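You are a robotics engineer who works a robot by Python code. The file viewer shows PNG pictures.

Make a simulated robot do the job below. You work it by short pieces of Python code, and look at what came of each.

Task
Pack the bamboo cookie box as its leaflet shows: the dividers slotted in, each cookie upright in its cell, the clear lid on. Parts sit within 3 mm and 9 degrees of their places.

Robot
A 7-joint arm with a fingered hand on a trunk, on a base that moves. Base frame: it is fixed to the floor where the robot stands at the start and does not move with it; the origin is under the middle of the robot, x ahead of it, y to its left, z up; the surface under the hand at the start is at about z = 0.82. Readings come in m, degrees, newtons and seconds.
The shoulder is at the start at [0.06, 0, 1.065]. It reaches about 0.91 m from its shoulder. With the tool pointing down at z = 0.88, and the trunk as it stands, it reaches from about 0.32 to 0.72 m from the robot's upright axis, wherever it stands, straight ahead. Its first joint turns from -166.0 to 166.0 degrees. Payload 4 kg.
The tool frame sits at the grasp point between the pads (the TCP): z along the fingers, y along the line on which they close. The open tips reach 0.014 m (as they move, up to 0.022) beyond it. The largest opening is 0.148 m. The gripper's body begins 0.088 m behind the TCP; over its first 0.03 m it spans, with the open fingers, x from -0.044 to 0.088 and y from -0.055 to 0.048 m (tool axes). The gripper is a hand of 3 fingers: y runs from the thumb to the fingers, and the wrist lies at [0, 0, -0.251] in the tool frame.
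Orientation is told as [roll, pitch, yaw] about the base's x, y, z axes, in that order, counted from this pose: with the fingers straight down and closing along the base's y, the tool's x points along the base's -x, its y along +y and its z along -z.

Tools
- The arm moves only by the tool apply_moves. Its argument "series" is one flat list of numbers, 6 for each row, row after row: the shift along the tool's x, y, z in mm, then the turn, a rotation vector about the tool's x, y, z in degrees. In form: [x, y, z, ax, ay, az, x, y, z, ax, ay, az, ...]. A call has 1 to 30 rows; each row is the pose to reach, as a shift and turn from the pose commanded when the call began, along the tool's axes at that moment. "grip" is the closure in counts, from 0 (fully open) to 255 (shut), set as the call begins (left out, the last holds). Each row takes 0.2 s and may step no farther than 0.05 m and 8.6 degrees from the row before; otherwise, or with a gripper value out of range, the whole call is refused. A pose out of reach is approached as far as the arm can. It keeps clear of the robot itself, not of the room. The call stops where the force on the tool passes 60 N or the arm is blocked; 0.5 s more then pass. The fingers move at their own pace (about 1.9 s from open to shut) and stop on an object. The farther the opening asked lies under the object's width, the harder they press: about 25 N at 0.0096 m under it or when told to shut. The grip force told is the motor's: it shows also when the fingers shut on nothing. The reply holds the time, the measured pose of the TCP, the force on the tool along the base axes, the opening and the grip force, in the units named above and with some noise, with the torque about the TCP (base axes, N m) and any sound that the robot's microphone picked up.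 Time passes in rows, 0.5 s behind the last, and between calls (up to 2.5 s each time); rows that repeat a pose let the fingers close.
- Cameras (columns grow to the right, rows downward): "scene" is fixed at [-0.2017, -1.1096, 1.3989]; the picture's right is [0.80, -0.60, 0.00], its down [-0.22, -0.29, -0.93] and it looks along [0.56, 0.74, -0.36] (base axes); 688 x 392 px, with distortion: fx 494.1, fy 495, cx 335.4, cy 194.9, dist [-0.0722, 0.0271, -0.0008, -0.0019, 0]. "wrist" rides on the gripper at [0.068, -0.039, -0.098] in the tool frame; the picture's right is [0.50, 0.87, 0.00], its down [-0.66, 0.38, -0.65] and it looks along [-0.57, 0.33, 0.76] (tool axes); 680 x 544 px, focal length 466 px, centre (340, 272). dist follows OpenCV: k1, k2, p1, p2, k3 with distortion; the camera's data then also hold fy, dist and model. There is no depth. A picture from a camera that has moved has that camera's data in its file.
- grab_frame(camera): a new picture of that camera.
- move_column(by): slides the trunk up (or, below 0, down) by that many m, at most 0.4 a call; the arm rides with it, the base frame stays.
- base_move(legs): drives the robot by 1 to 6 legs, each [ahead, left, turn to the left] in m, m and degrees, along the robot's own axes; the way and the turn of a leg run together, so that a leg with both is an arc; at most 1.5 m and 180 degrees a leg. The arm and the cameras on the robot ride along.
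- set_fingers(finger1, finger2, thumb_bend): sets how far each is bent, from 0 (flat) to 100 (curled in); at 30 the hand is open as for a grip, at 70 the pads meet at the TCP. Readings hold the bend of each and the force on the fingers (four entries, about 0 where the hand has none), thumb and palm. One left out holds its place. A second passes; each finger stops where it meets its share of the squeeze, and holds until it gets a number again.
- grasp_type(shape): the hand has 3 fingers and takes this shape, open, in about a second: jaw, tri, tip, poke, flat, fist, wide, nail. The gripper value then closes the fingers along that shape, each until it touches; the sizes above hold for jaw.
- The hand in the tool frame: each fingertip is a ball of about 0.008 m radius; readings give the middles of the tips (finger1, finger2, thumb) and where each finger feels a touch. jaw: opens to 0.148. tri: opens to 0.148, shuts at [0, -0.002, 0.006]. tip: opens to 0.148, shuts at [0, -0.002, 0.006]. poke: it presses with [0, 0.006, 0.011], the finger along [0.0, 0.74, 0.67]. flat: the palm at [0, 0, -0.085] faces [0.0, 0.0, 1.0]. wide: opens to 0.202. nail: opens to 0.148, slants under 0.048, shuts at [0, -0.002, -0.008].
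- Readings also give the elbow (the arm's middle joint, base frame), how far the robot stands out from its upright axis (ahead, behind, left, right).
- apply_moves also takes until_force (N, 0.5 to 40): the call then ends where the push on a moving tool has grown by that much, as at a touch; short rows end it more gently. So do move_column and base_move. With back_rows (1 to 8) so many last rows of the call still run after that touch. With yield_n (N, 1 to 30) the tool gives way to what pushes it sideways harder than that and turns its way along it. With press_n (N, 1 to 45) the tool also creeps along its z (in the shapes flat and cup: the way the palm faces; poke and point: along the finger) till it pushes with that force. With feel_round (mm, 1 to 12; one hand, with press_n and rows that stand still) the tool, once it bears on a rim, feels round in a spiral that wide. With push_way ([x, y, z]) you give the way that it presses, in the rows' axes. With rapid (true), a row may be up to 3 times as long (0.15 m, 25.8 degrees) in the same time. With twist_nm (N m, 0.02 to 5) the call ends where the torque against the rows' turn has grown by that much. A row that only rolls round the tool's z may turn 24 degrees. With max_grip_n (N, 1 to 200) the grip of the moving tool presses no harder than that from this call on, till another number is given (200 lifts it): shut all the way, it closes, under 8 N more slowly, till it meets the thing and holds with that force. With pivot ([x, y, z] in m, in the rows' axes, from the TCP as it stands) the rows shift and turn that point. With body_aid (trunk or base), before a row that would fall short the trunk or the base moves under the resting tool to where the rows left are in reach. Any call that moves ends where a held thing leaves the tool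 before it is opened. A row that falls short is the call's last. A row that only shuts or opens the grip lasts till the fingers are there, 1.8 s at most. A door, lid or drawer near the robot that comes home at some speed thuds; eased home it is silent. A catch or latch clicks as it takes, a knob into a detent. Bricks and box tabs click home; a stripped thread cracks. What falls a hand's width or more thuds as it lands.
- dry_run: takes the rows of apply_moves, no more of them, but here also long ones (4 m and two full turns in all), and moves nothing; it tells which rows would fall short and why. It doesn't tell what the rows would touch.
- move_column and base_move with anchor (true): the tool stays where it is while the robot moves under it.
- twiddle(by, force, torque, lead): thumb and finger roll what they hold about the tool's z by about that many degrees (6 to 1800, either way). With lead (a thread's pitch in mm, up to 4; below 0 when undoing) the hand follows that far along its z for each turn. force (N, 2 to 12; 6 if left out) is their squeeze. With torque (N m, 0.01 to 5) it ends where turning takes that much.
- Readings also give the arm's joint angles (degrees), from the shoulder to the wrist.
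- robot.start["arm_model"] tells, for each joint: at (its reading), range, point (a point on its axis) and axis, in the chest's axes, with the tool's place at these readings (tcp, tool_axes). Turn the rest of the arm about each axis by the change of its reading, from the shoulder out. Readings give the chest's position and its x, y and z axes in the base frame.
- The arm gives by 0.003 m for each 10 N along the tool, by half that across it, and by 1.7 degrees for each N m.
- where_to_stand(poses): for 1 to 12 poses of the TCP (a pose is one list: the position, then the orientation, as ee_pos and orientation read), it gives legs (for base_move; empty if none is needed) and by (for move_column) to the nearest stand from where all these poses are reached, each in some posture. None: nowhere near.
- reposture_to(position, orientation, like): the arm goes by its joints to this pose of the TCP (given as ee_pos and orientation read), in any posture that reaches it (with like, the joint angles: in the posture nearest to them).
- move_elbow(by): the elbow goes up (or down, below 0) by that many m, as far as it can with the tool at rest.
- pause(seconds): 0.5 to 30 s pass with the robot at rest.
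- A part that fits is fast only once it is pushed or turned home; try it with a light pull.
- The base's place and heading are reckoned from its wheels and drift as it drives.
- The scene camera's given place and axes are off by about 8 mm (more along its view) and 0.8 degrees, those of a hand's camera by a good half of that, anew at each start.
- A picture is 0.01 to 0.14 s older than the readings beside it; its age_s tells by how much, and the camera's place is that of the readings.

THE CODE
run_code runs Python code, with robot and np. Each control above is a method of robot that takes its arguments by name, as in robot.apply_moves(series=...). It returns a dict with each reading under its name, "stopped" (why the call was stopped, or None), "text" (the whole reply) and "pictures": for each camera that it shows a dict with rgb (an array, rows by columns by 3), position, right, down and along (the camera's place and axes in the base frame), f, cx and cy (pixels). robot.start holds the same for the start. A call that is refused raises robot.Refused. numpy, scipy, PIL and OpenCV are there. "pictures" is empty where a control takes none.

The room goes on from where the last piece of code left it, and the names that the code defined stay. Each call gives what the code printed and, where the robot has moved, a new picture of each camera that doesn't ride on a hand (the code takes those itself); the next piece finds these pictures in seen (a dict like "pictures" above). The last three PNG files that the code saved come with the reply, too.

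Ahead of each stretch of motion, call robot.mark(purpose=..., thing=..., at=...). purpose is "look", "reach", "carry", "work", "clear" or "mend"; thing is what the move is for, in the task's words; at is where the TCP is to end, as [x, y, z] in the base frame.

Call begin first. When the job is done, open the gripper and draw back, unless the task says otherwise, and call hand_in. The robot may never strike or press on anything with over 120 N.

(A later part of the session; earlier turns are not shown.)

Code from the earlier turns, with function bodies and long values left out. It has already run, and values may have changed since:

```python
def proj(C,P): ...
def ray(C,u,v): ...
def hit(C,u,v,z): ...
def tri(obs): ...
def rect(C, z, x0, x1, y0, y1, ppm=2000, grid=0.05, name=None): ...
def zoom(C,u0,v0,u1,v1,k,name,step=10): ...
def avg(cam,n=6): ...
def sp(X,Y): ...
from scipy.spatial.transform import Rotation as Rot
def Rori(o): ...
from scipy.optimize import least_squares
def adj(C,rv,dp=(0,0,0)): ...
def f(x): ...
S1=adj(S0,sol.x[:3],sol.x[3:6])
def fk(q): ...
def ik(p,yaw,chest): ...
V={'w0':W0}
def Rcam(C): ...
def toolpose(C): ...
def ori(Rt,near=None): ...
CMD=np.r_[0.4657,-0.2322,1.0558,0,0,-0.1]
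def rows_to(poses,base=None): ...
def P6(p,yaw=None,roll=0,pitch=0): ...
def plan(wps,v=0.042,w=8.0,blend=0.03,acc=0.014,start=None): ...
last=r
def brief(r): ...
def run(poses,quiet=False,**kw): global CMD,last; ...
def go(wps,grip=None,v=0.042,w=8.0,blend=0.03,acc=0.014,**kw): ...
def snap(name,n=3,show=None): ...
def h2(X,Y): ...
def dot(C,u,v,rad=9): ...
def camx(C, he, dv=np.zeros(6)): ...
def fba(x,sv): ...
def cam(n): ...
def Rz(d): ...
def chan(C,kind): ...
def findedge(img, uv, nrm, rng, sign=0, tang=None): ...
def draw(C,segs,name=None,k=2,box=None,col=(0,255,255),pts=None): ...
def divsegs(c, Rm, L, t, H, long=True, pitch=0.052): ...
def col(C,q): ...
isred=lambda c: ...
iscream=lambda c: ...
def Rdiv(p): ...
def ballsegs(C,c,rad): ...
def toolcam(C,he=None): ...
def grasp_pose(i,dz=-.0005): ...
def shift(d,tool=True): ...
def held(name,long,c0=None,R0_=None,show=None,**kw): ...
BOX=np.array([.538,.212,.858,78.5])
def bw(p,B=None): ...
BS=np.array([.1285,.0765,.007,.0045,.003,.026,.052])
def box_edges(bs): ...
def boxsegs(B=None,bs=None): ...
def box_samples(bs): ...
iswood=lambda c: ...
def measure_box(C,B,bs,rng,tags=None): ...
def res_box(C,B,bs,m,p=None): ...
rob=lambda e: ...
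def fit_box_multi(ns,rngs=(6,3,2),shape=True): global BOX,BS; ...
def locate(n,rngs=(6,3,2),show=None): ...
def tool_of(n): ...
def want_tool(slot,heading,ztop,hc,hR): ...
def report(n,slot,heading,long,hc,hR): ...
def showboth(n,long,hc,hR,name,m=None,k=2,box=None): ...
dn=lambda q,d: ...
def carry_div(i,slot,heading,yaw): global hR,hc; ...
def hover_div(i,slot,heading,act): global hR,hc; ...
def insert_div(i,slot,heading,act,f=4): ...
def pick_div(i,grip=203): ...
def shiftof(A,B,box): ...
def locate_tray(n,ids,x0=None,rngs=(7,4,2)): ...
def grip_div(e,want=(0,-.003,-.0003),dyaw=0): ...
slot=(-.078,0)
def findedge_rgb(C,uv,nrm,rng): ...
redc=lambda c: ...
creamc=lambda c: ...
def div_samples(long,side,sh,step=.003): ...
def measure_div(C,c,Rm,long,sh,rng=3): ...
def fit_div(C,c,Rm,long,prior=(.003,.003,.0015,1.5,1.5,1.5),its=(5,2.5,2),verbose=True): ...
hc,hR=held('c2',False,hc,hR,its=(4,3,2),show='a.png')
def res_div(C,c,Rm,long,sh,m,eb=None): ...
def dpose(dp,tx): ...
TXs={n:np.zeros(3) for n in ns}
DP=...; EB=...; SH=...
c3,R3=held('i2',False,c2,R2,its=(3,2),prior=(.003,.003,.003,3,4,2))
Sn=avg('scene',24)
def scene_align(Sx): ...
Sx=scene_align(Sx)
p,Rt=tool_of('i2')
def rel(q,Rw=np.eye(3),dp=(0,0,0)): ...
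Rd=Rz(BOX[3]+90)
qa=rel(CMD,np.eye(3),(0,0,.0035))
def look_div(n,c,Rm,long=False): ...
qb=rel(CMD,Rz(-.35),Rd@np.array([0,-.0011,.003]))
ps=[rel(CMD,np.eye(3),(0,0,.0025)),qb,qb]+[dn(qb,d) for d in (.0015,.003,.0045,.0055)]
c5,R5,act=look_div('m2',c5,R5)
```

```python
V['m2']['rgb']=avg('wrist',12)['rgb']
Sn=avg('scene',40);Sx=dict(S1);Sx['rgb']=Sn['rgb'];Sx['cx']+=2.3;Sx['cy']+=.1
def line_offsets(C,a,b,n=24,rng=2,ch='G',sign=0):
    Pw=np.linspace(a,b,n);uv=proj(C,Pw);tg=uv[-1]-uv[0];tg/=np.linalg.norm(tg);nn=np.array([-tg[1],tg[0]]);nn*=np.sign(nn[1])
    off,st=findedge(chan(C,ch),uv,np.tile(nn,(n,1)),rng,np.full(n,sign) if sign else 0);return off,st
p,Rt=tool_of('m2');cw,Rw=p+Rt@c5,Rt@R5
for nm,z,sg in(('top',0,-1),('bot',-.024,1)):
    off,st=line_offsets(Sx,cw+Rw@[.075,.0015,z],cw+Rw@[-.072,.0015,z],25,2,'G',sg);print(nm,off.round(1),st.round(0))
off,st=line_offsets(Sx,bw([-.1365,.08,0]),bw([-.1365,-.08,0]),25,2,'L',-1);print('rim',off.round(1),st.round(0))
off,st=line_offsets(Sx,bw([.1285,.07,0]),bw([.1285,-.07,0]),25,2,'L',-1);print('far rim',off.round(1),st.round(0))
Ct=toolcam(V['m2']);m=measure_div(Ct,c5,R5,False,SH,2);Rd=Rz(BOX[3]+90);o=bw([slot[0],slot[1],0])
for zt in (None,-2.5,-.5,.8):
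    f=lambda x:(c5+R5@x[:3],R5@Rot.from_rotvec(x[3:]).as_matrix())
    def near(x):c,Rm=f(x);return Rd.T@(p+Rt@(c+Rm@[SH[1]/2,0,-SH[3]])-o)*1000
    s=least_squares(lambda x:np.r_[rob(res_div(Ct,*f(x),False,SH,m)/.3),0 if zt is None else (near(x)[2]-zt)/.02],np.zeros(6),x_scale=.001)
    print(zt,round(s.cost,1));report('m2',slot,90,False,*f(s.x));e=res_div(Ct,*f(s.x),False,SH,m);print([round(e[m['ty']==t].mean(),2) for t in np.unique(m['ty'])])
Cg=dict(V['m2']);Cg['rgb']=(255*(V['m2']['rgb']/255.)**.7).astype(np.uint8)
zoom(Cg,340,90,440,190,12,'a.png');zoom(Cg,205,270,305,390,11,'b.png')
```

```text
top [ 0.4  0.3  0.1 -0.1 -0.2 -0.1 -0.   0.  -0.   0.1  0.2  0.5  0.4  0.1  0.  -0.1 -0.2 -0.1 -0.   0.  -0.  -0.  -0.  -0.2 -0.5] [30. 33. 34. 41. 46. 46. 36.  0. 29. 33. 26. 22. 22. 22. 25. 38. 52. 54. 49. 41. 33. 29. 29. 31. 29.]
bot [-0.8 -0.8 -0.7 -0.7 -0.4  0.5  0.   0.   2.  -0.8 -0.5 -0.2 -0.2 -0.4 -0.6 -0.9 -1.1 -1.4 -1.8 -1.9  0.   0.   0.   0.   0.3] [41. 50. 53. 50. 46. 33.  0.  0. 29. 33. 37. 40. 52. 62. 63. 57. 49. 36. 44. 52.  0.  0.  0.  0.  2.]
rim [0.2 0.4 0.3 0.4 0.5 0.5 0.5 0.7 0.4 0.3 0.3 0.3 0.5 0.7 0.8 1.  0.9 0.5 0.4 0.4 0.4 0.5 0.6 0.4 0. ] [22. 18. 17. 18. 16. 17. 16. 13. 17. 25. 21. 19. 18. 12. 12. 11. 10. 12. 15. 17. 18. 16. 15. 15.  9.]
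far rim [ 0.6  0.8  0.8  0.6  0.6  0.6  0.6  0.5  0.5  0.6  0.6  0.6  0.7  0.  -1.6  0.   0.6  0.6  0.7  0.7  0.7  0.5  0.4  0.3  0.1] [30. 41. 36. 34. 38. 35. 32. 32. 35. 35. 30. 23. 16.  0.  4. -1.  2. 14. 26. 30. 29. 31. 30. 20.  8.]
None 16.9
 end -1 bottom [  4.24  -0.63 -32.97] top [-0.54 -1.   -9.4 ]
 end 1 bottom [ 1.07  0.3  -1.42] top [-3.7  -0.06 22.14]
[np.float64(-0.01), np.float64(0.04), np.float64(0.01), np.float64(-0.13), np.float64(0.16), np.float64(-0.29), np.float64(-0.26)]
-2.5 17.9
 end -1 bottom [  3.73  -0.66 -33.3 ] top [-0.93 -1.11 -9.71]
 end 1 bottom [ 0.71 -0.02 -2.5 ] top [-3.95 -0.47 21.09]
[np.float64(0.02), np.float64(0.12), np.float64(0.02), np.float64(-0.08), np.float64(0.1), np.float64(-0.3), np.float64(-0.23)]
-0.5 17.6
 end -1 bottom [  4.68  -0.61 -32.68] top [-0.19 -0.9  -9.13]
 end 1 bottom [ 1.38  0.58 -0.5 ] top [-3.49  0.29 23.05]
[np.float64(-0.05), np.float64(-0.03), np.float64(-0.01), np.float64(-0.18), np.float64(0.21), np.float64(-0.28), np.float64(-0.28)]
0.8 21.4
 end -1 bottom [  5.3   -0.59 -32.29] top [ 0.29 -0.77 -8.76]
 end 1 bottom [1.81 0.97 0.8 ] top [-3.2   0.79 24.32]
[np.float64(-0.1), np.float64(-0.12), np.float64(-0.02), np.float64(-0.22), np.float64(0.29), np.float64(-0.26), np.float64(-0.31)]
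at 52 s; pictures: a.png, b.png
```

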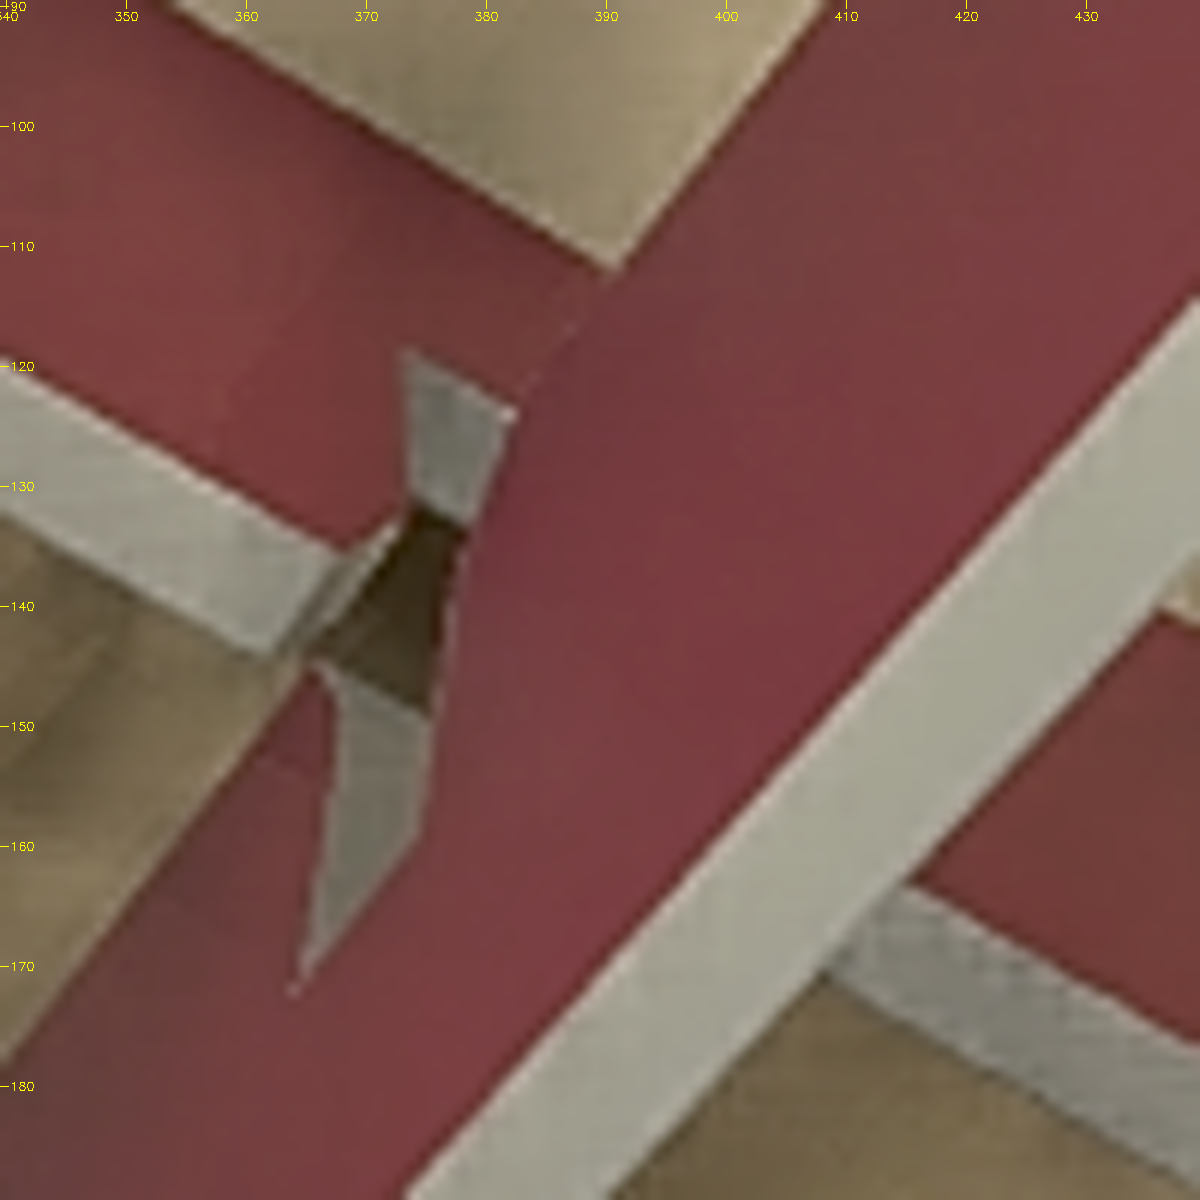

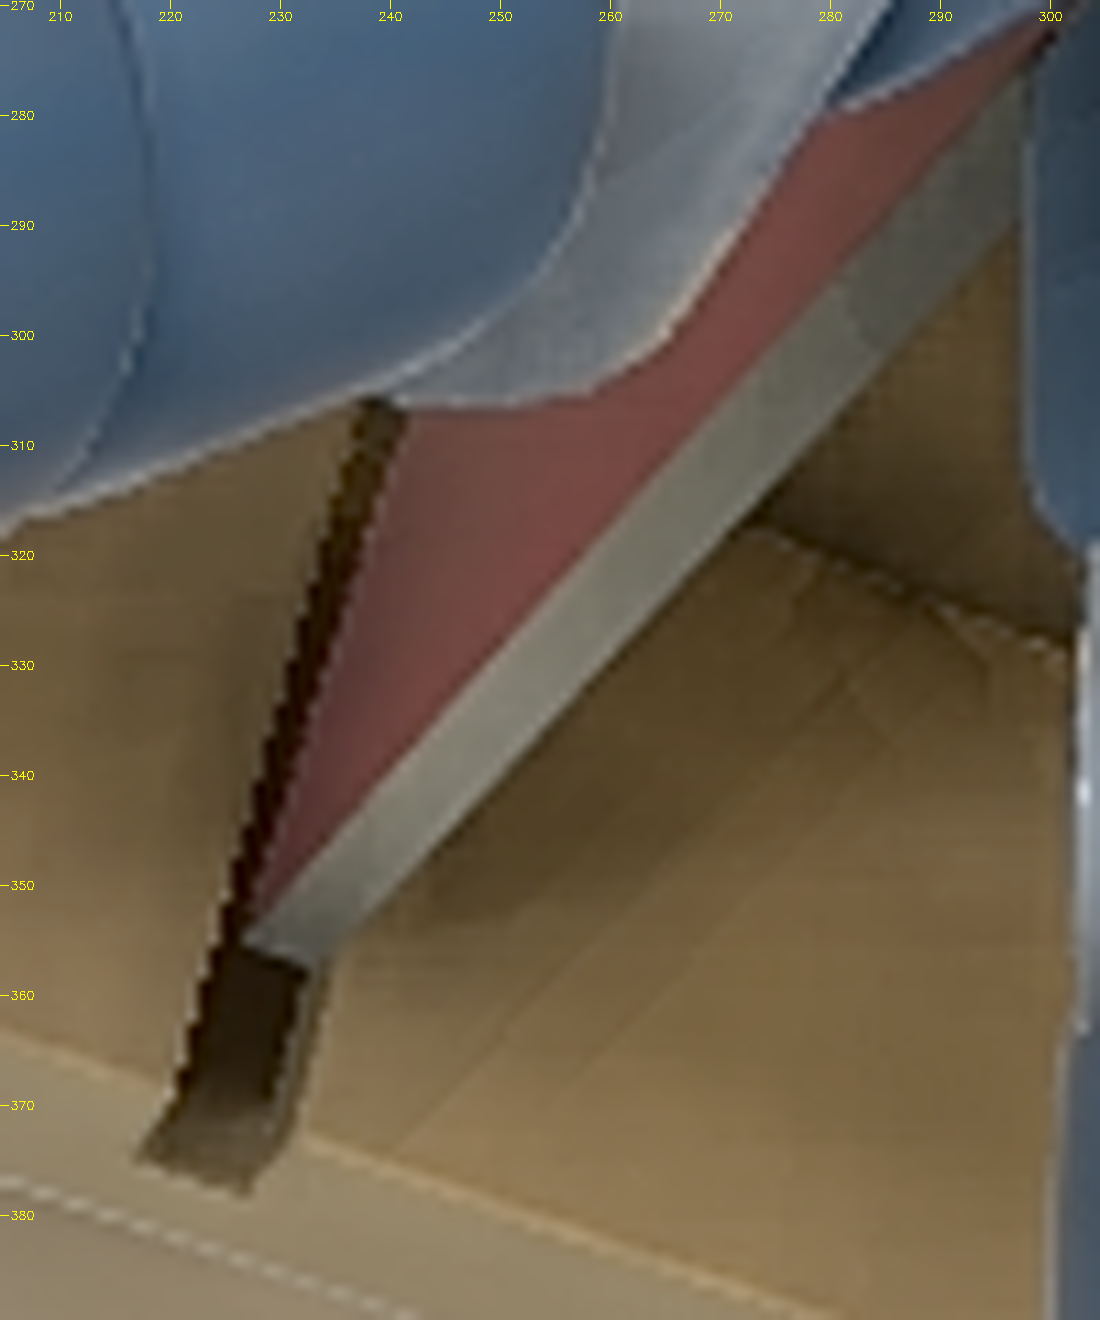

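```python
EBB=EB.copy();EBW=EB.copy()
for t in np.unique(m['ty']):EBW[t]+=e[m['ty']==t].mean()
EB=EBW
for n,c_,R_ in(('h2',hc,hR),('i2',c3,R3),('m1',c3,R3),('m2',c5,R5)):
    c6,R6=held(n,False,c_,R_,its=(10,5,3,2),prior=(.003,.003,.003,3,4,2),verbose=False);report(n,slot,90,False,c6,R6)
qb=rel(CMD,Rz(-.45),Rd@np.array([0,-.0001,.008]))
run([rel(CMD,np.eye(3),(0,0,.003)),rel(CMD,Rz(-.2),(0,0,.007)),qb])
c5,R5,act=look_div('m3',c6,R6)
```

```text
held in tool [-0.49 -1.81  0.27] [-0.98  0.28  0.65]
 end -1 bottom [ 0.1  -0.12  3.07] top [-0.19 -0.14 27.12]
 end 1 bottom [0.08 0.63 4.97] top [-0.2   0.61 29.02]
held in tool [-1.55 -2.01 -0.77] [-0.76 11.29  0.24]
 end -1 bottom [  5.32  -0.53 -31.94] top [ 0.38 -0.7  -8.4 ]
 end 1 bottom [1.93 1.09 0.63] top [-3.    0.92 24.17]
held in tool [-1.73 -1.99 -0.61] [-0.75 12.82  0.26]
 end -1 bottom [  4.45   0.67 -28.25] top [ 0.13  0.57 -4.59]
 end 1 bottom [1.87 1.32 0.28] top [-2.45  1.22 23.93]
held in tool [-2.15 -1.97 -0.46] [-0.38 14.9  -0.58]
 end -1 bottom [  5.05  -0.63 -32.41] top [ 0.1  -0.84 -8.88]
 end 1 bottom [1.64 0.81 0.26] top [-3.31  0.6  23.79]
t 53.3 stop None ee [0.5223, 0.1395, 0.8718] [-0.7, -3.1, -11.9] F [0.2, -0.4, 0.6] M [0.0, -0.01, 0.01] w 0.0036 ff 25.0 [0.1, 0.1, 0.0, 0.0, 24.6, 0.0] {'touch': [None, None, [-0.0002, -0.0045, 0.0053]]}
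m3 tool [0.5234 0.1388 0.8722] [ -0.71  -3.09 -11.86] cmd [  0.5227   0.1402   0.8727  -0.8511  -2.957  -11.8172]
locate m3 118 med 0.2 [-0.08 -0.06  0.09] [-0.36 -0.65  0.16] sd [0.03 0.05 0.03] [0.04 0.04 0.09]
n [37 35 13  3  7  0  6  4] med 0.08 sd [0.33 0.18 0.44] [0.14 0.25 0.1 ]
held in tool [-0.71 -2.03 -0.46] [-0.68  4.95  0.26]
 end -1 bottom [  0.23   0.27 -12.22] top [-0.52  0.23 11.82]
 end 1 bottom [ 0.14 -1.01 -7.26] top [-0.61 -1.04 16.77]
at 53 s; pictures: scene, a.png
```

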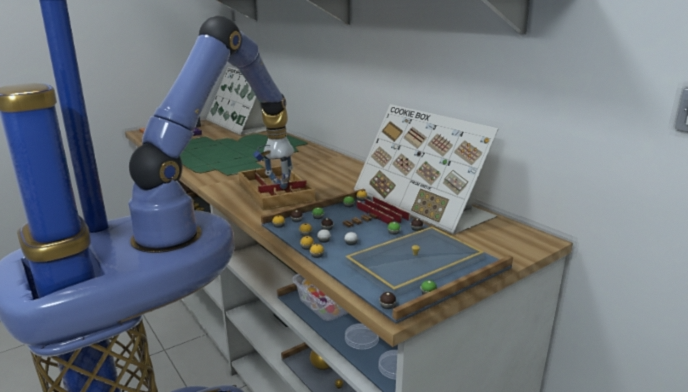

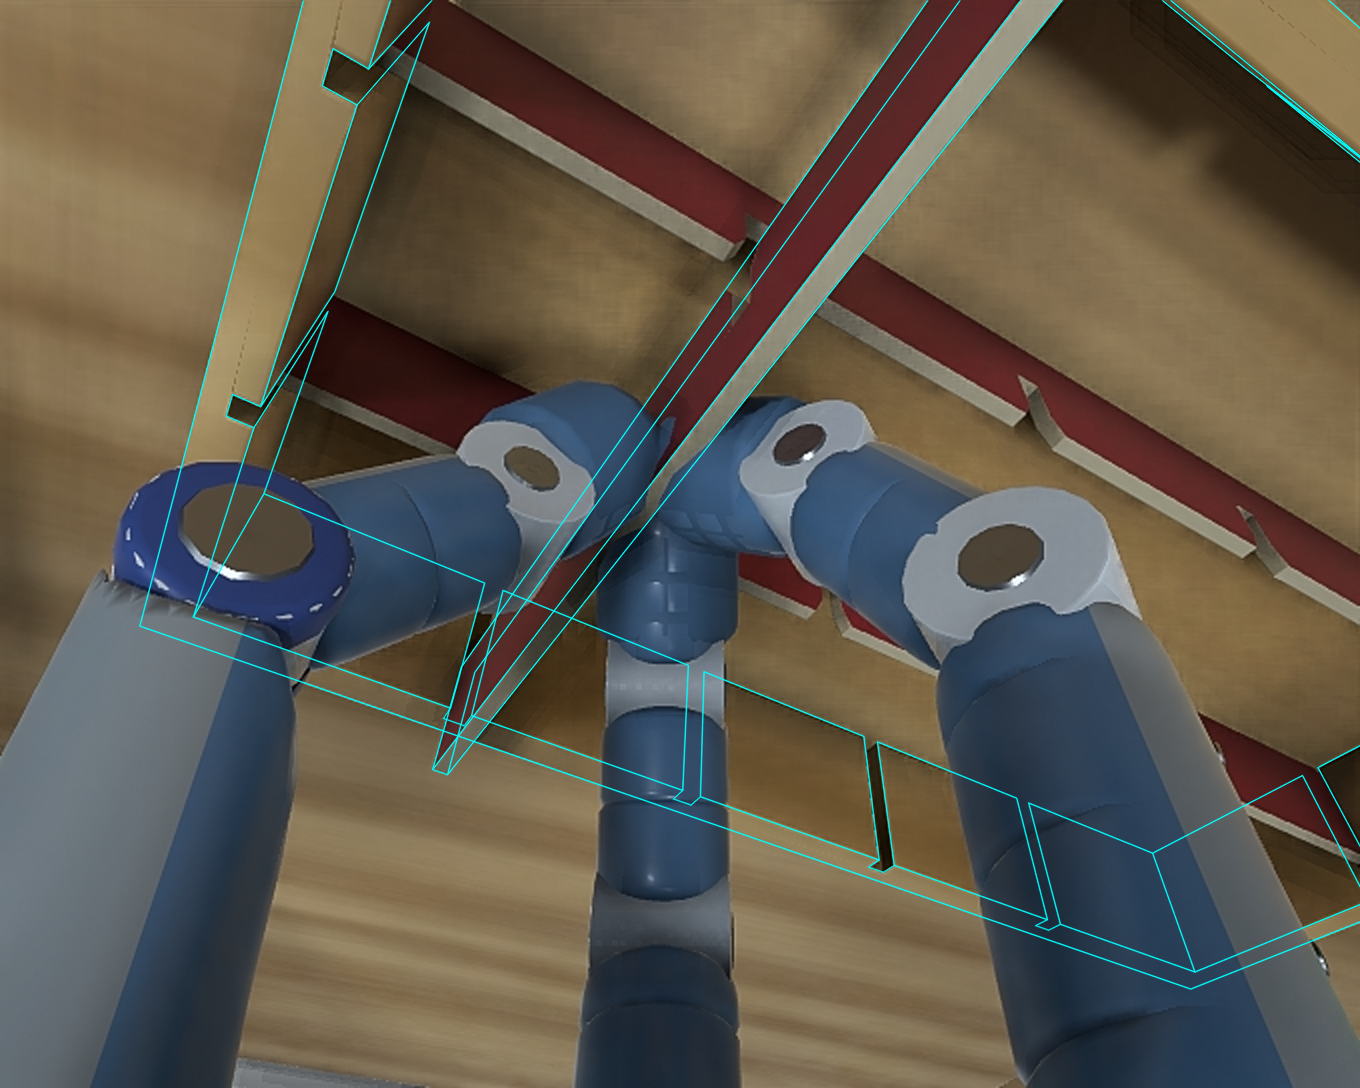

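```python
robot.mark(purpose='work',thing='first short divider',at=[.5227,.139,.848])
q0=rel(CMD,Rz(.3),Rd@np.array([0,.0002,-.002]))
r=run([q0]+[dn(q0,d) for d in (.004,.008,.012,.016,.019,.021,.0225)],until_force=6)
c5,R5,act=look_div('m4',c5,R5)
```

```text
t 55.2 stop None ee [0.5221, 0.1399, 0.8479] [-0.7, -3.1, -11.4] F [1.5, -0.1, 0.7] M [-0.02, -0.06, -0.01] w 0.0036 ff 24.8 [0.8, 0.0, 0.0, 0.0, 24.8, 0.0] {'touch': [[0.0247, 0.0134, -0.002], None, [0.0004, -0.0036, 0.0046]]}
m4 tool [0.5221 0.1379 0.8483] [ -0.78  -3.05 -11.5 ] cmd [  0.5226   0.14     0.8482  -0.8511  -2.957  -11.5172]
locate m4 117 med 0.27 [-0.12 -0.15  0.05] [ 0.38  0.66 -0.34] sd [0.04 0.05 0.03] [0.04 0.03 0.08]
n [18 38  0  3  6  0  0  0] med 0.07 sd [2.28 0.28 0.73] [0.53 0.85 0.31]
held in tool [ 0.24 -2.44 -1.57] [-0.48  3.44  0.24]
 end -1 bottom [  1.16   0.05 -33.37] top [ 1.07 -0.11 -9.33]
 end 1 bottom [  1.16  -0.29 -32.78] top [ 1.07 -0.45 -8.74]
at 55 s; pictures: scene, a.png
```

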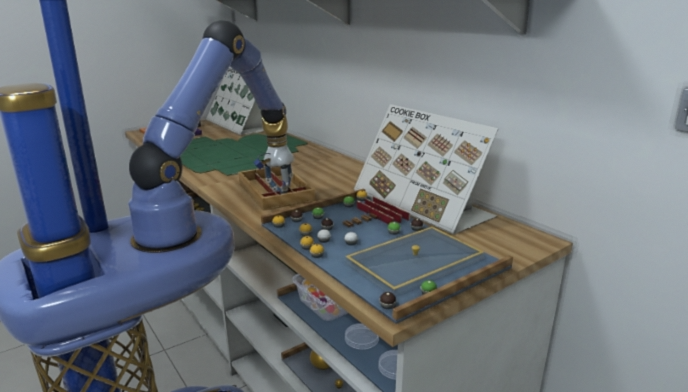

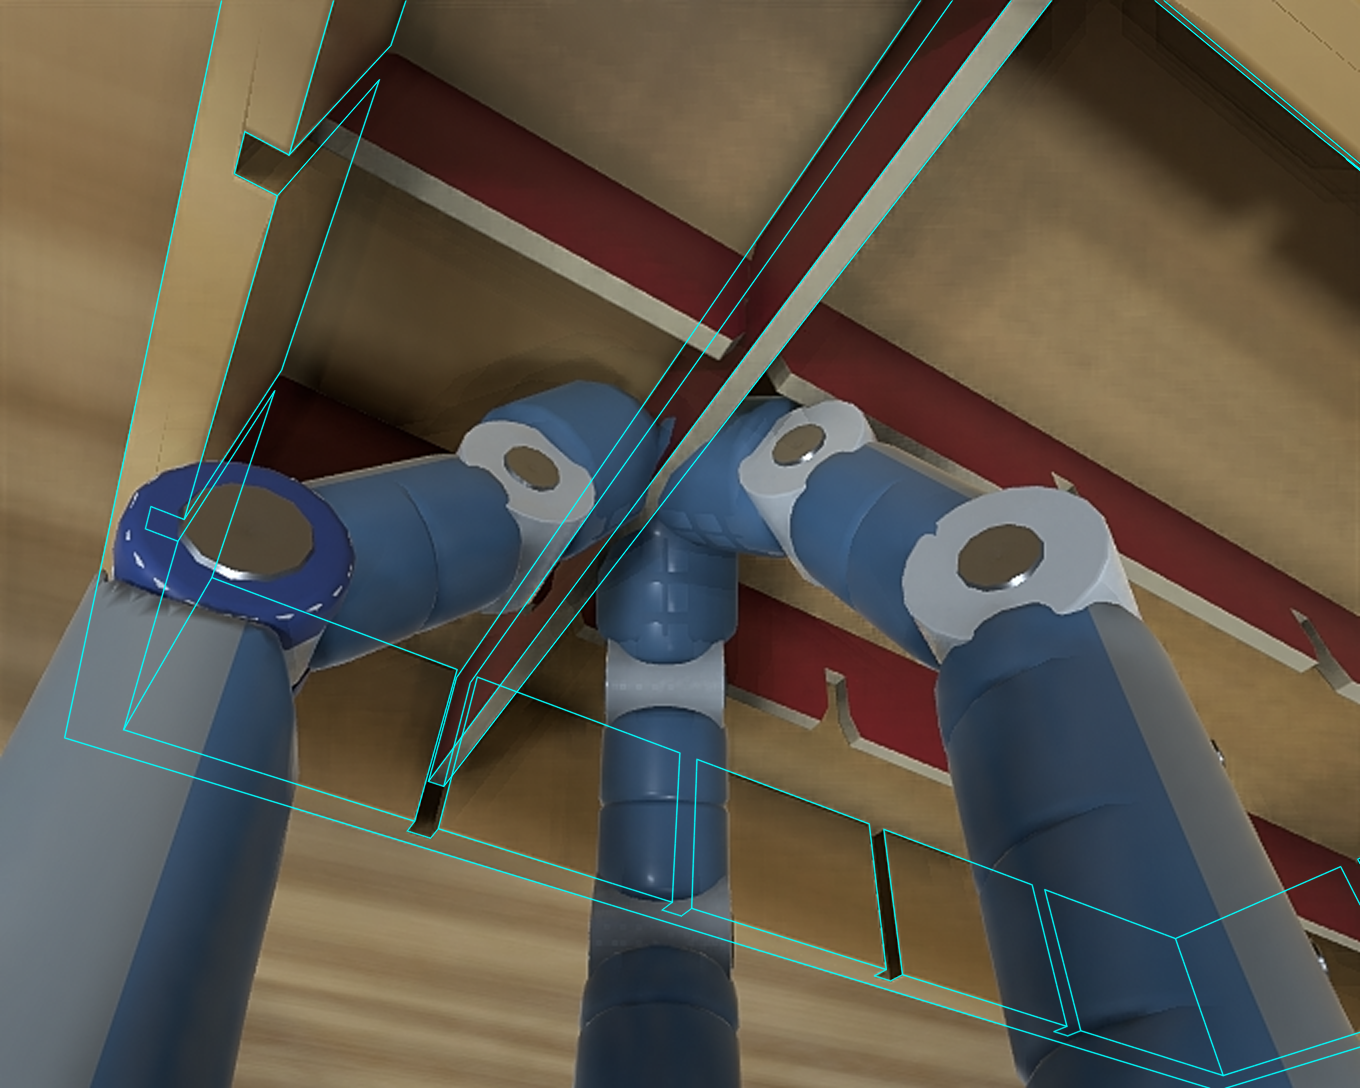

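```python
def release_short(nm):
    robot.mark(purpose='clear',thing=nm,at=[float(CMD[0]),float(CMD[1]),0.885])
    Rt=Rori(CMD[3:]);ps=[]
    for dz,dy in((.001,0),(.005,.001),(.012,.002),(.024,.002),(.036,.002)):
        q=CMD.copy();q[:3]+=Rt[:,1]*dy;q[2]+=dz;ps.append(q)
    run(ps,grip=228)
def check_placed(n,slots):
    snap(n);m=locate(n);sg=boxsegs()
    for sl,hd,long in slots:
        c,Rm,md=fit_div(cam(n),bw([sl[0],sl[1],-.010]),Rz(BOX[3]+hd),long,prior=(.001,.001,.002,2,1,.5),verbose=False)
        print(sl,len(md['idx']),(Rz(BOX[3]).T@(c-bw([sl[0],sl[1],-.010]))*1000).round(1),Rot.from_matrix(Rz(BOX[3]+hd).T@Rm).as_rotvec(degrees=True).round(1))
        sg+=divsegs(bw([sl[0],sl[1],-.010]),Rz(BOX[3]+hd),SH[0 if long else 1],SH[2],SH[3])[:2]
    draw(cam(n),sg,'c.png',2)
release_short('first short divider')
PL=[((0,-.026),0,True),((0,.026),0,True),((-.078,0),90,False)]
check_placed('k2',PL)
```

```text
t 56.6 stop None ee [0.5226, 0.1427, 0.8857] [-0.7, -3.1, -11.4] F [0.4, -0.2, 0.5] M [-0.03, 0.0, 0.02] w 0.0145 ff 0.2 [0.0, 0.0, 0.0, 0.0, 0.0, 0.0] {}
k2 tool [0.5225 0.1406 0.8831] [ -0.84  -3.05 -11.45] cmd [  0.523    0.142    0.8842  -0.8511  -2.957  -11.5172]
locate k2 152 med 0.18 [ 0.04 -0.12 -0.02] [0.09 0.52 1.17] sd [0.03 0.04 0.02] [0.04 0.04 0.06]
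(0, -0.026) 70 [-0.4  0.1  0.2] [-0.2  0.4 -0.3]
(0, 0.026) 140 [0.8 0.3 0.1] [-0.1  0.  -0. ]
(-0.078, 0) 41 [0.3 0.1 0.2] [-0.3 -0.1  0.1]
at 57 s; pictures: scene, c.png
```

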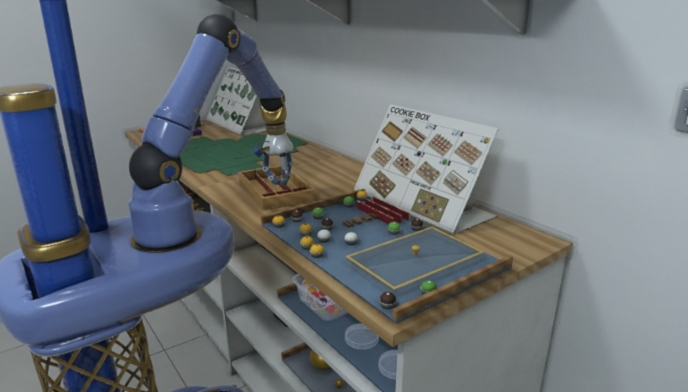

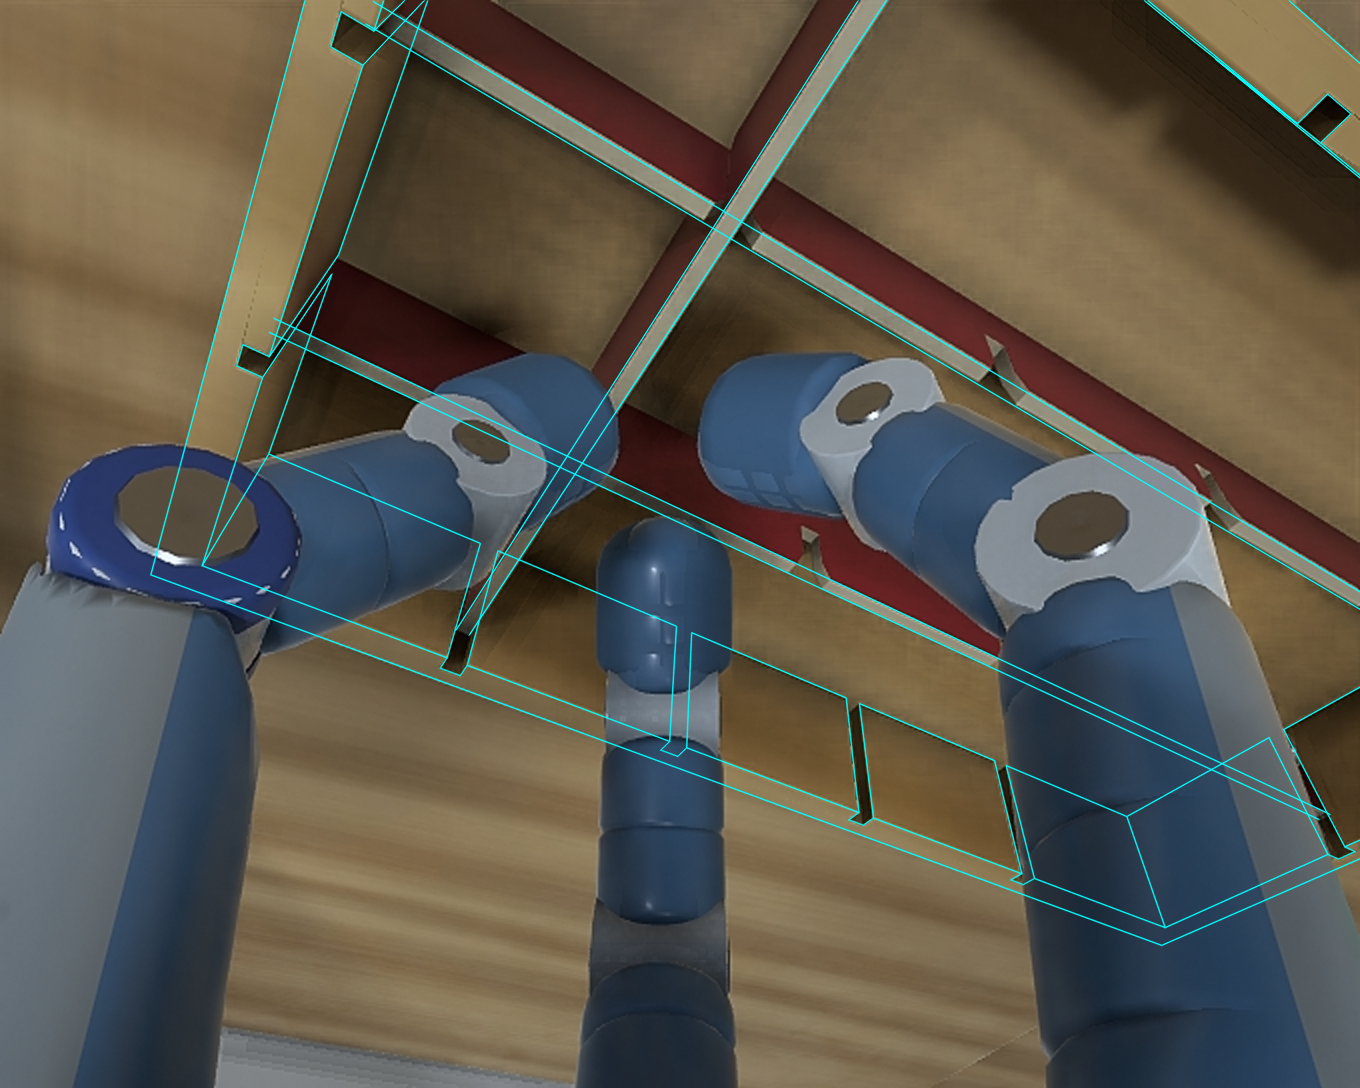

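```python
TXc=TXs['p2'].copy();DP0=DP.copy()
NM=['first long','second long','first short','second short','third short','fourth short']
def pick_div(i,grip=203):
    global EB,TXc
    c,Rm=dpose(DP0[i],TXc);yaw=DP0[i,3]+TXc[2]-180;G=P6(c+Rori([0,0,yaw])[:,1]*.003,yaw)
    robot.mark(purpose='reach',thing=NM[i]+' divider',at=[float(x) for x in G[:3]])
    a=CMD.copy();a[2]=.92;a[:2]+=(G[:2]-a[:2])*.08
    run(plan([a,G+[0,0,.065,0,0,0],G+[0,0,.014,0,0,0]],blend=[.04,.04]),grip=grip,quiet=True)
    n='p%d'%i;snap(n,5);EB=EBB;ids=list(range(i,6));x=np.r_[TXc,0];Cc=cam(n)
    f=lambda x,j:(dpose(DP0[j],x[:3])[0]+[0,0,x[3]],dpose(DP0[j],x[:3])[1])
    for rng in (12,6,3,2):
        M={j:measure_div(Cc,*f(x,j),False,SH,rng) for j in ids}
        s=least_squares(lambda x:np.concatenate([rob(res_div(Cc,*f(x,j),False,SH,M[j])/.4) for j in ids]+[(x-np.r_[TXc,0])/[.003,.002,.5,.0006]]),x,x_scale=[.001,.001,.1,.001]);x=s.x
    print('tray',[len(M[j]['idx']) for j in ids],(x*[1e3,1e3,1,1e3]).round(2),'cost',round(s.cost,1));TXc=x[:3].copy()
    p,Rt=tool_of(n);c,Rm=f(x,i);e=Rt.T@(c-p);rv=Rot.from_matrix(Rt.T@Rm@np.diag([1,-1,-1])).as_rotvec(degrees=True);print('in tool',(e*1000).round(2),rv.round(2))
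    draw(Cc,sum([divsegs(*f(x,j),SH[1],SH[2],SH[3]) for j in ids],[]),'b.png',2);EB=EBW
    return e,-rv[2],len(M[i]['idx'])
e,dy,npt=pick_div(3)
if npt>60 and abs(e[1]+.003)<.004 and abs(e[2]-.014)<.003:
    grip_div(e,dyaw=dy);slot=(-.026,0);act=carry_div(3,slot,90,-11.6)
```

```text
p3 tool [ 0.6475 -0.1598  0.8644] [ -0.05  -0.2  -91.82] cmd [  0.6468  -0.158    0.8657   0.       0.     -91.6975]
tray [135, 89, 112] [ 3.23 -0.92 -0.32 -0.06] cost 72.2
in tool [ 1.54 -3.43 12.74] [-0.11  0.2  -0.22]
t 63.1 stop None ee [0.6445, -0.1584, 0.8529] [0.0, -0.2, -91.6] F [0.1, -0.5, -1.2] M [-0.03, 0.04, 0.0] w 0.0019 ff 25.0 [25.7, 0.0, 0.1, 0.0, 25.0, 0.0] {'touch': [[0.0024, 0.0013, 0.0052], None, [-0.0004, -0.0025, 0.005]]}
[[0.0052, 0.0047, 0.0048], [-0.0062, 0.0053, 0.0045], [-0.0001, -0.0083, 0.005]]
t 67.0 stop None ee [0.5339, 0.188, 0.903] [0.1, 0.0, -11.7] F [0.0, -0.5, 0.0] M [0.01, -0.04, -0.01] w 0.0018 ff 25.1 [0.0, 0.0, 0.0, 0.1, 24.7, 0.0] {'touch': [None, None, [-0.0005, -0.0034, 0.0052]]}
c3 tool [0.5332 0.1865 0.9013] [ -0.15   0.02 -11.78] cmd [  0.5326   0.1883   0.9029   0.       0.     -11.6024]
locate c3 139 med 0.18 [ 0.   -0.08 -0.03] [ 0.18 -0.02  1.12] sd [0.03 0.05 0.03] [0.07 0.1  0.06]
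n [37 38 17  3  7  0  6  6] med 0.12 sd [0.19 0.18 0.48] [0.13 0.27 0.09]
held in tool [-1.34 -1.17 -0.75] [-1.32 -1.26  0.37]
 end -1 bottom [-2.13  1.66 22.33] top [-1.56  2.16 46.37]
 end 1 bottom [-2.18  0.02 18.67] top [-1.62  0.51 42.7 ]
at 67 s; pictures: scene, b.png, a.png
```

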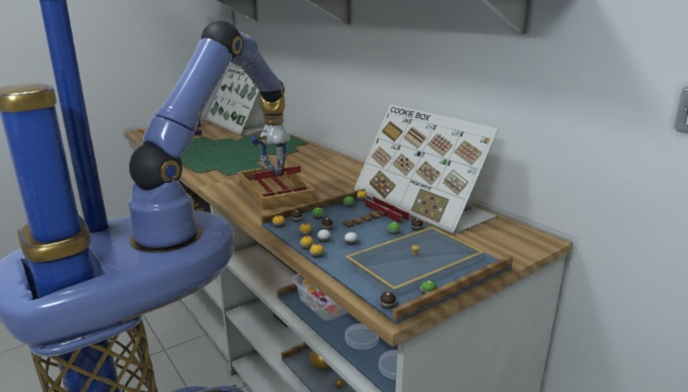

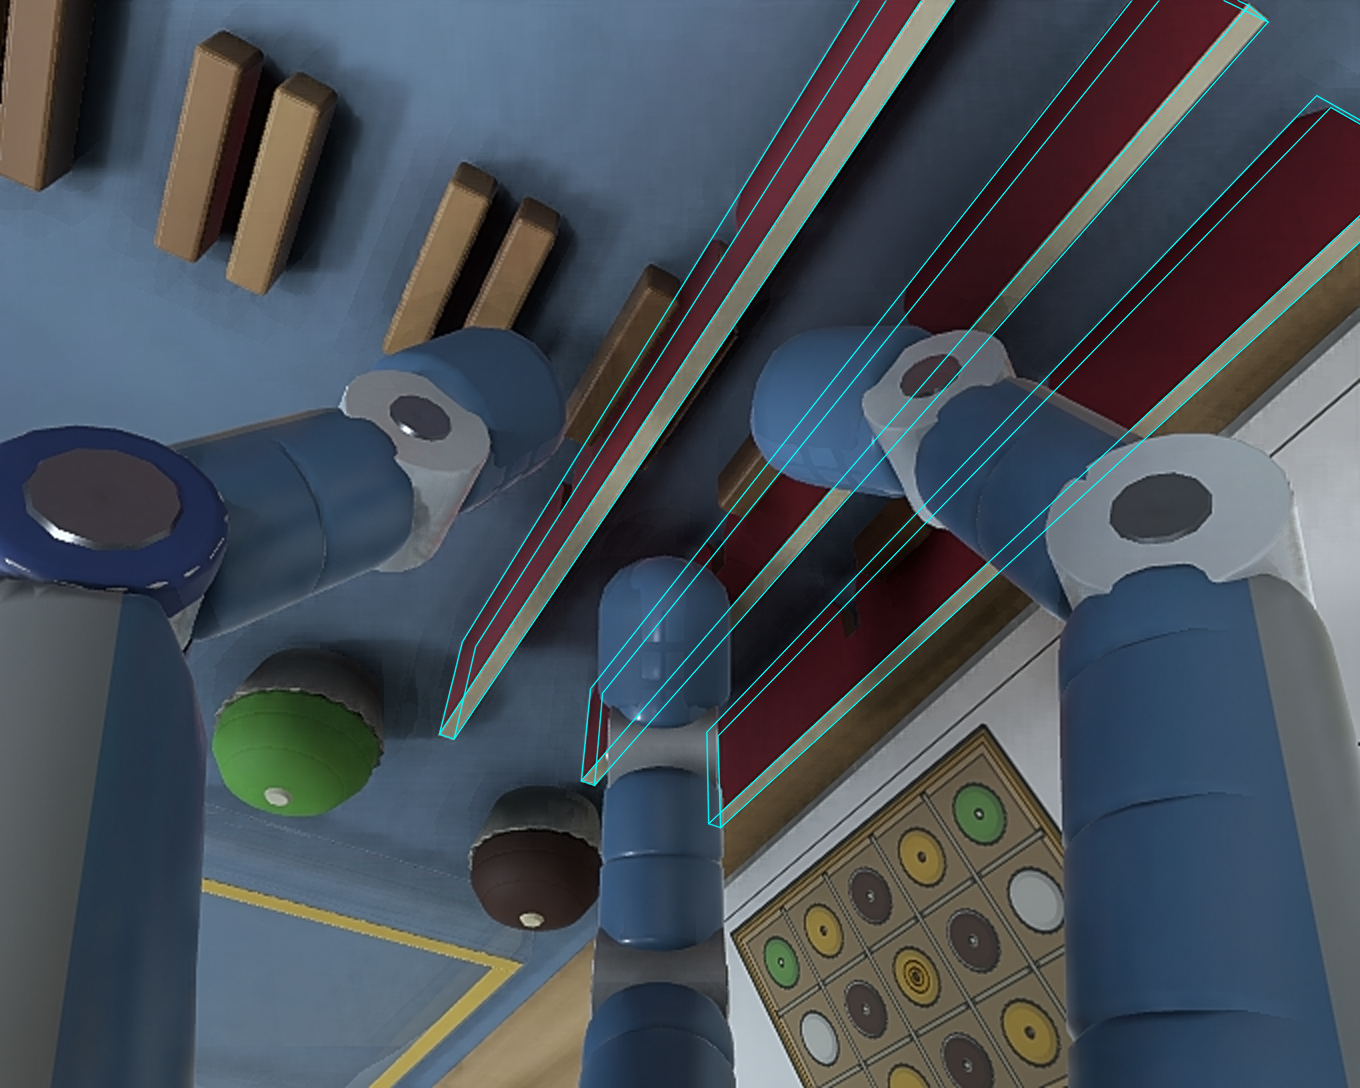

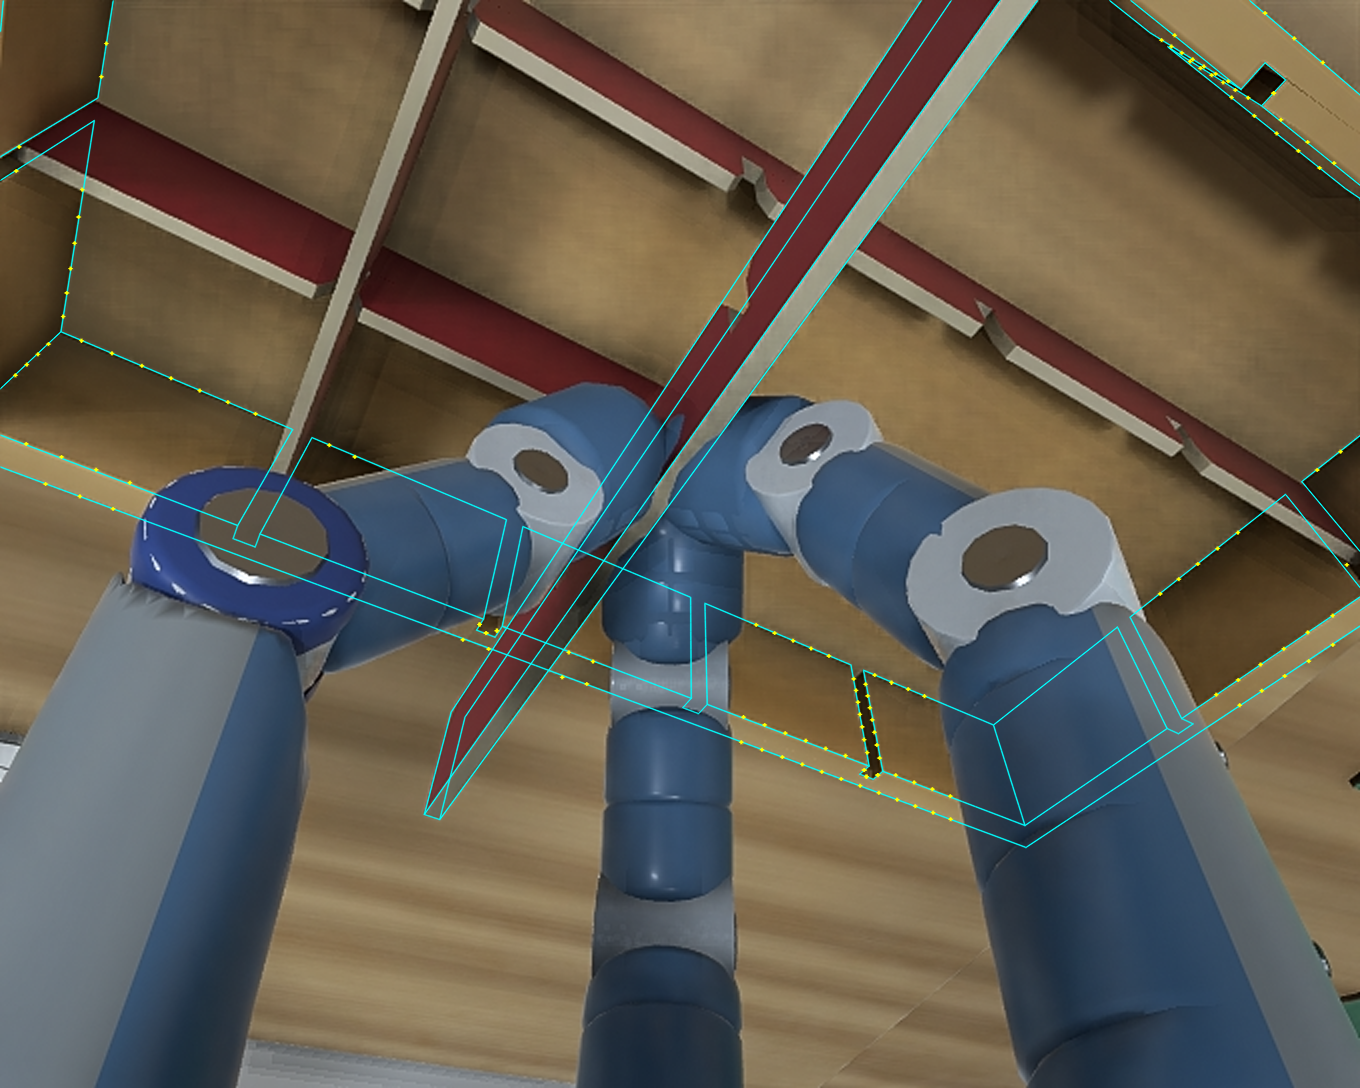

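```python
def pitch_of(Rm): return Rot.from_matrix(Rm@np.diag([1,-1,-1])).as_rotvec(degrees=True)[1]
def start_div(i,slot,act,bias=-.00015):
    t=bw([slot[0],slot[1],0]);robot.mark(purpose='work',thing=NM[i]+' divider',at=[float(t[0]),float(t[1]),.848])
    q0=CMD+want_tool(slot,90,.026,hc,hR)-act;q0[:3]+=Rd[:,1]*bias;print('corr',((q0-CMD)*[1e3,1e3,1e3,1,1,1]).round(2))
    run([q0]+[dn(q0,d) for d in (.001,.003,.0055,.007)],until_force=3)
    c,Rm,a=look_div('s%d'%i,hc,hR);dp=pitch_of(Rm)-pitch_of(hR);print('pivot',round(dp,2));return abs(dp)<.8,c,Rm,a
def finish_div(i,slot,c,Rm,a):
    p,Rt=a[:3],Rori(a[3:]);z=(p+Rt@c)[2]-BOX[2]+.010;print('to go',z)
    q0=CMD.copy();ds=[.003,.007,.011,.015,.019,.023,.026,z-.001,z]
    run([dn(q0,d) for d in ds if d<=z],until_force=5)
    snap('f%d'%i);locate('f%d'%i);report('f%d'%i,slot,90,False,c,Rm)
    return not last['stopped']
def do_short(i,slot,act):
    act=hover_div(i,slot,90,act);d=want_tool(slot,90,.026,hc,hR)-act
    if not(np.abs(d[:2]).max()<.0016 and abs(d[5])<.6): print('off',d);return False,act
    ok,c,Rm,a=start_div(i,slot,act)
    if not ok: return False,(c,Rm,a)
    return finish_div(i,slot,c,Rm,a),(c,Rm,a)
ok,info=do_short(3,slot,act);print(ok)
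```

```text
h3 tool [0.532  0.1881 0.8844] [ -1.16   1.02 -11.28] cmd [  0.5313   0.1899   0.8859  -1.1857   1.3319 -11.0349]
locate h3 124 med 0.19 [0.08 0.01 0.1 ] [-0.66  0.13  0.39] sd [0.03 0.04 0.03] [0.05 0.09 0.05]
n [37 38 17  3  7  0  6  6] med 0.11 sd [0.18 0.17 0.49] [0.13 0.27 0.09]
held in tool [-1.45 -1.09 -0.52] [-1.26 -1.26  0.39]
 end -1 bottom [ 0.5  -0.2   2.98] top [ 0.6  -0.13 27.03]
 end 1 bottom [ 0.5  -0.08  2.36] top [ 0.59 -0.01 26.41]
corr [ 0.6  -0.04 -0.72 -0.16  0.23 -0.05]
t 69.1 stop None ee [0.5331, 0.1886, 0.8788] [-1.4, 1.3, -11.1] F [0.5, 0.0, -0.2] M [-0.04, 0.01, 0.0] w 0.0018 ff 24.6 [0.0, 0.0, 0.1, 0.1, 24.7, 0.0] {'touch': [None, None, [-0.0002, -0.0031, 0.0049]]}
s3 tool [0.5322 0.1884 0.8786] [ -1.47   1.24 -11.22] cmd [  0.5319   0.1898   0.8782  -1.3481   1.5571 -11.0811]
locate s3 111 med 0.24 [-0.06 -0.02  0.03] [ 0.1  -0.11 -0.53] sd [0.03 0.04 0.03] [0.05 0.08 0.06]
n [37 36 18  3  7  0  6  6] med 0.09 sd [0.19 0.18 0.51] [0.13 0.28 0.09]
held in tool [-1.46 -1.08 -0.51] [-1.24 -1.28  0.4 ]
 end -1 bottom [-0.39 -0.19 -4.  ] top [-0.36 -0.31 20.05]
 end 1 bottom [-0.39 -0.12 -4.21] top [-0.36 -0.24 19.84]
pivot -0.02
to go 0.029942682868452246
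t 71.2 stop None ee [0.5318, 0.1905, 0.848] [-1.4, 1.3, -11.1] F [-0.4, -0.8, 1.0] M [0.02, -0.07, -0.04] w 0.0018 ff 24.5 [0.0, 0.6, 0.1, 0.1, 24.7, 0.0] {'touch': [None, [-0.0258, 0.013, -0.002], [-0.0006, -0.0032, 0.0047]]}
f3 tool [0.5332 0.1893 0.8466] [ -1.54   1.19 -11.24] cmd [  0.5319   0.1898   0.8482  -1.3481   1.5571 -11.0811]
locate f3 96 med 0.3 [-0.04  0.04  0.11] [-0.92 -0.57  0.94] sd [0.04 0.05 0.06] [0.03 0.13 0.09]
 end -1 bottom [ -0.24  -0.72 -34.53] top [ -0.21  -0.87 -10.48]
 end 1 bottom [ -0.24  -0.47 -34.71] top [ -0.21  -0.61 -10.66]
True
at 71 s; pictures: scene, a.png
```

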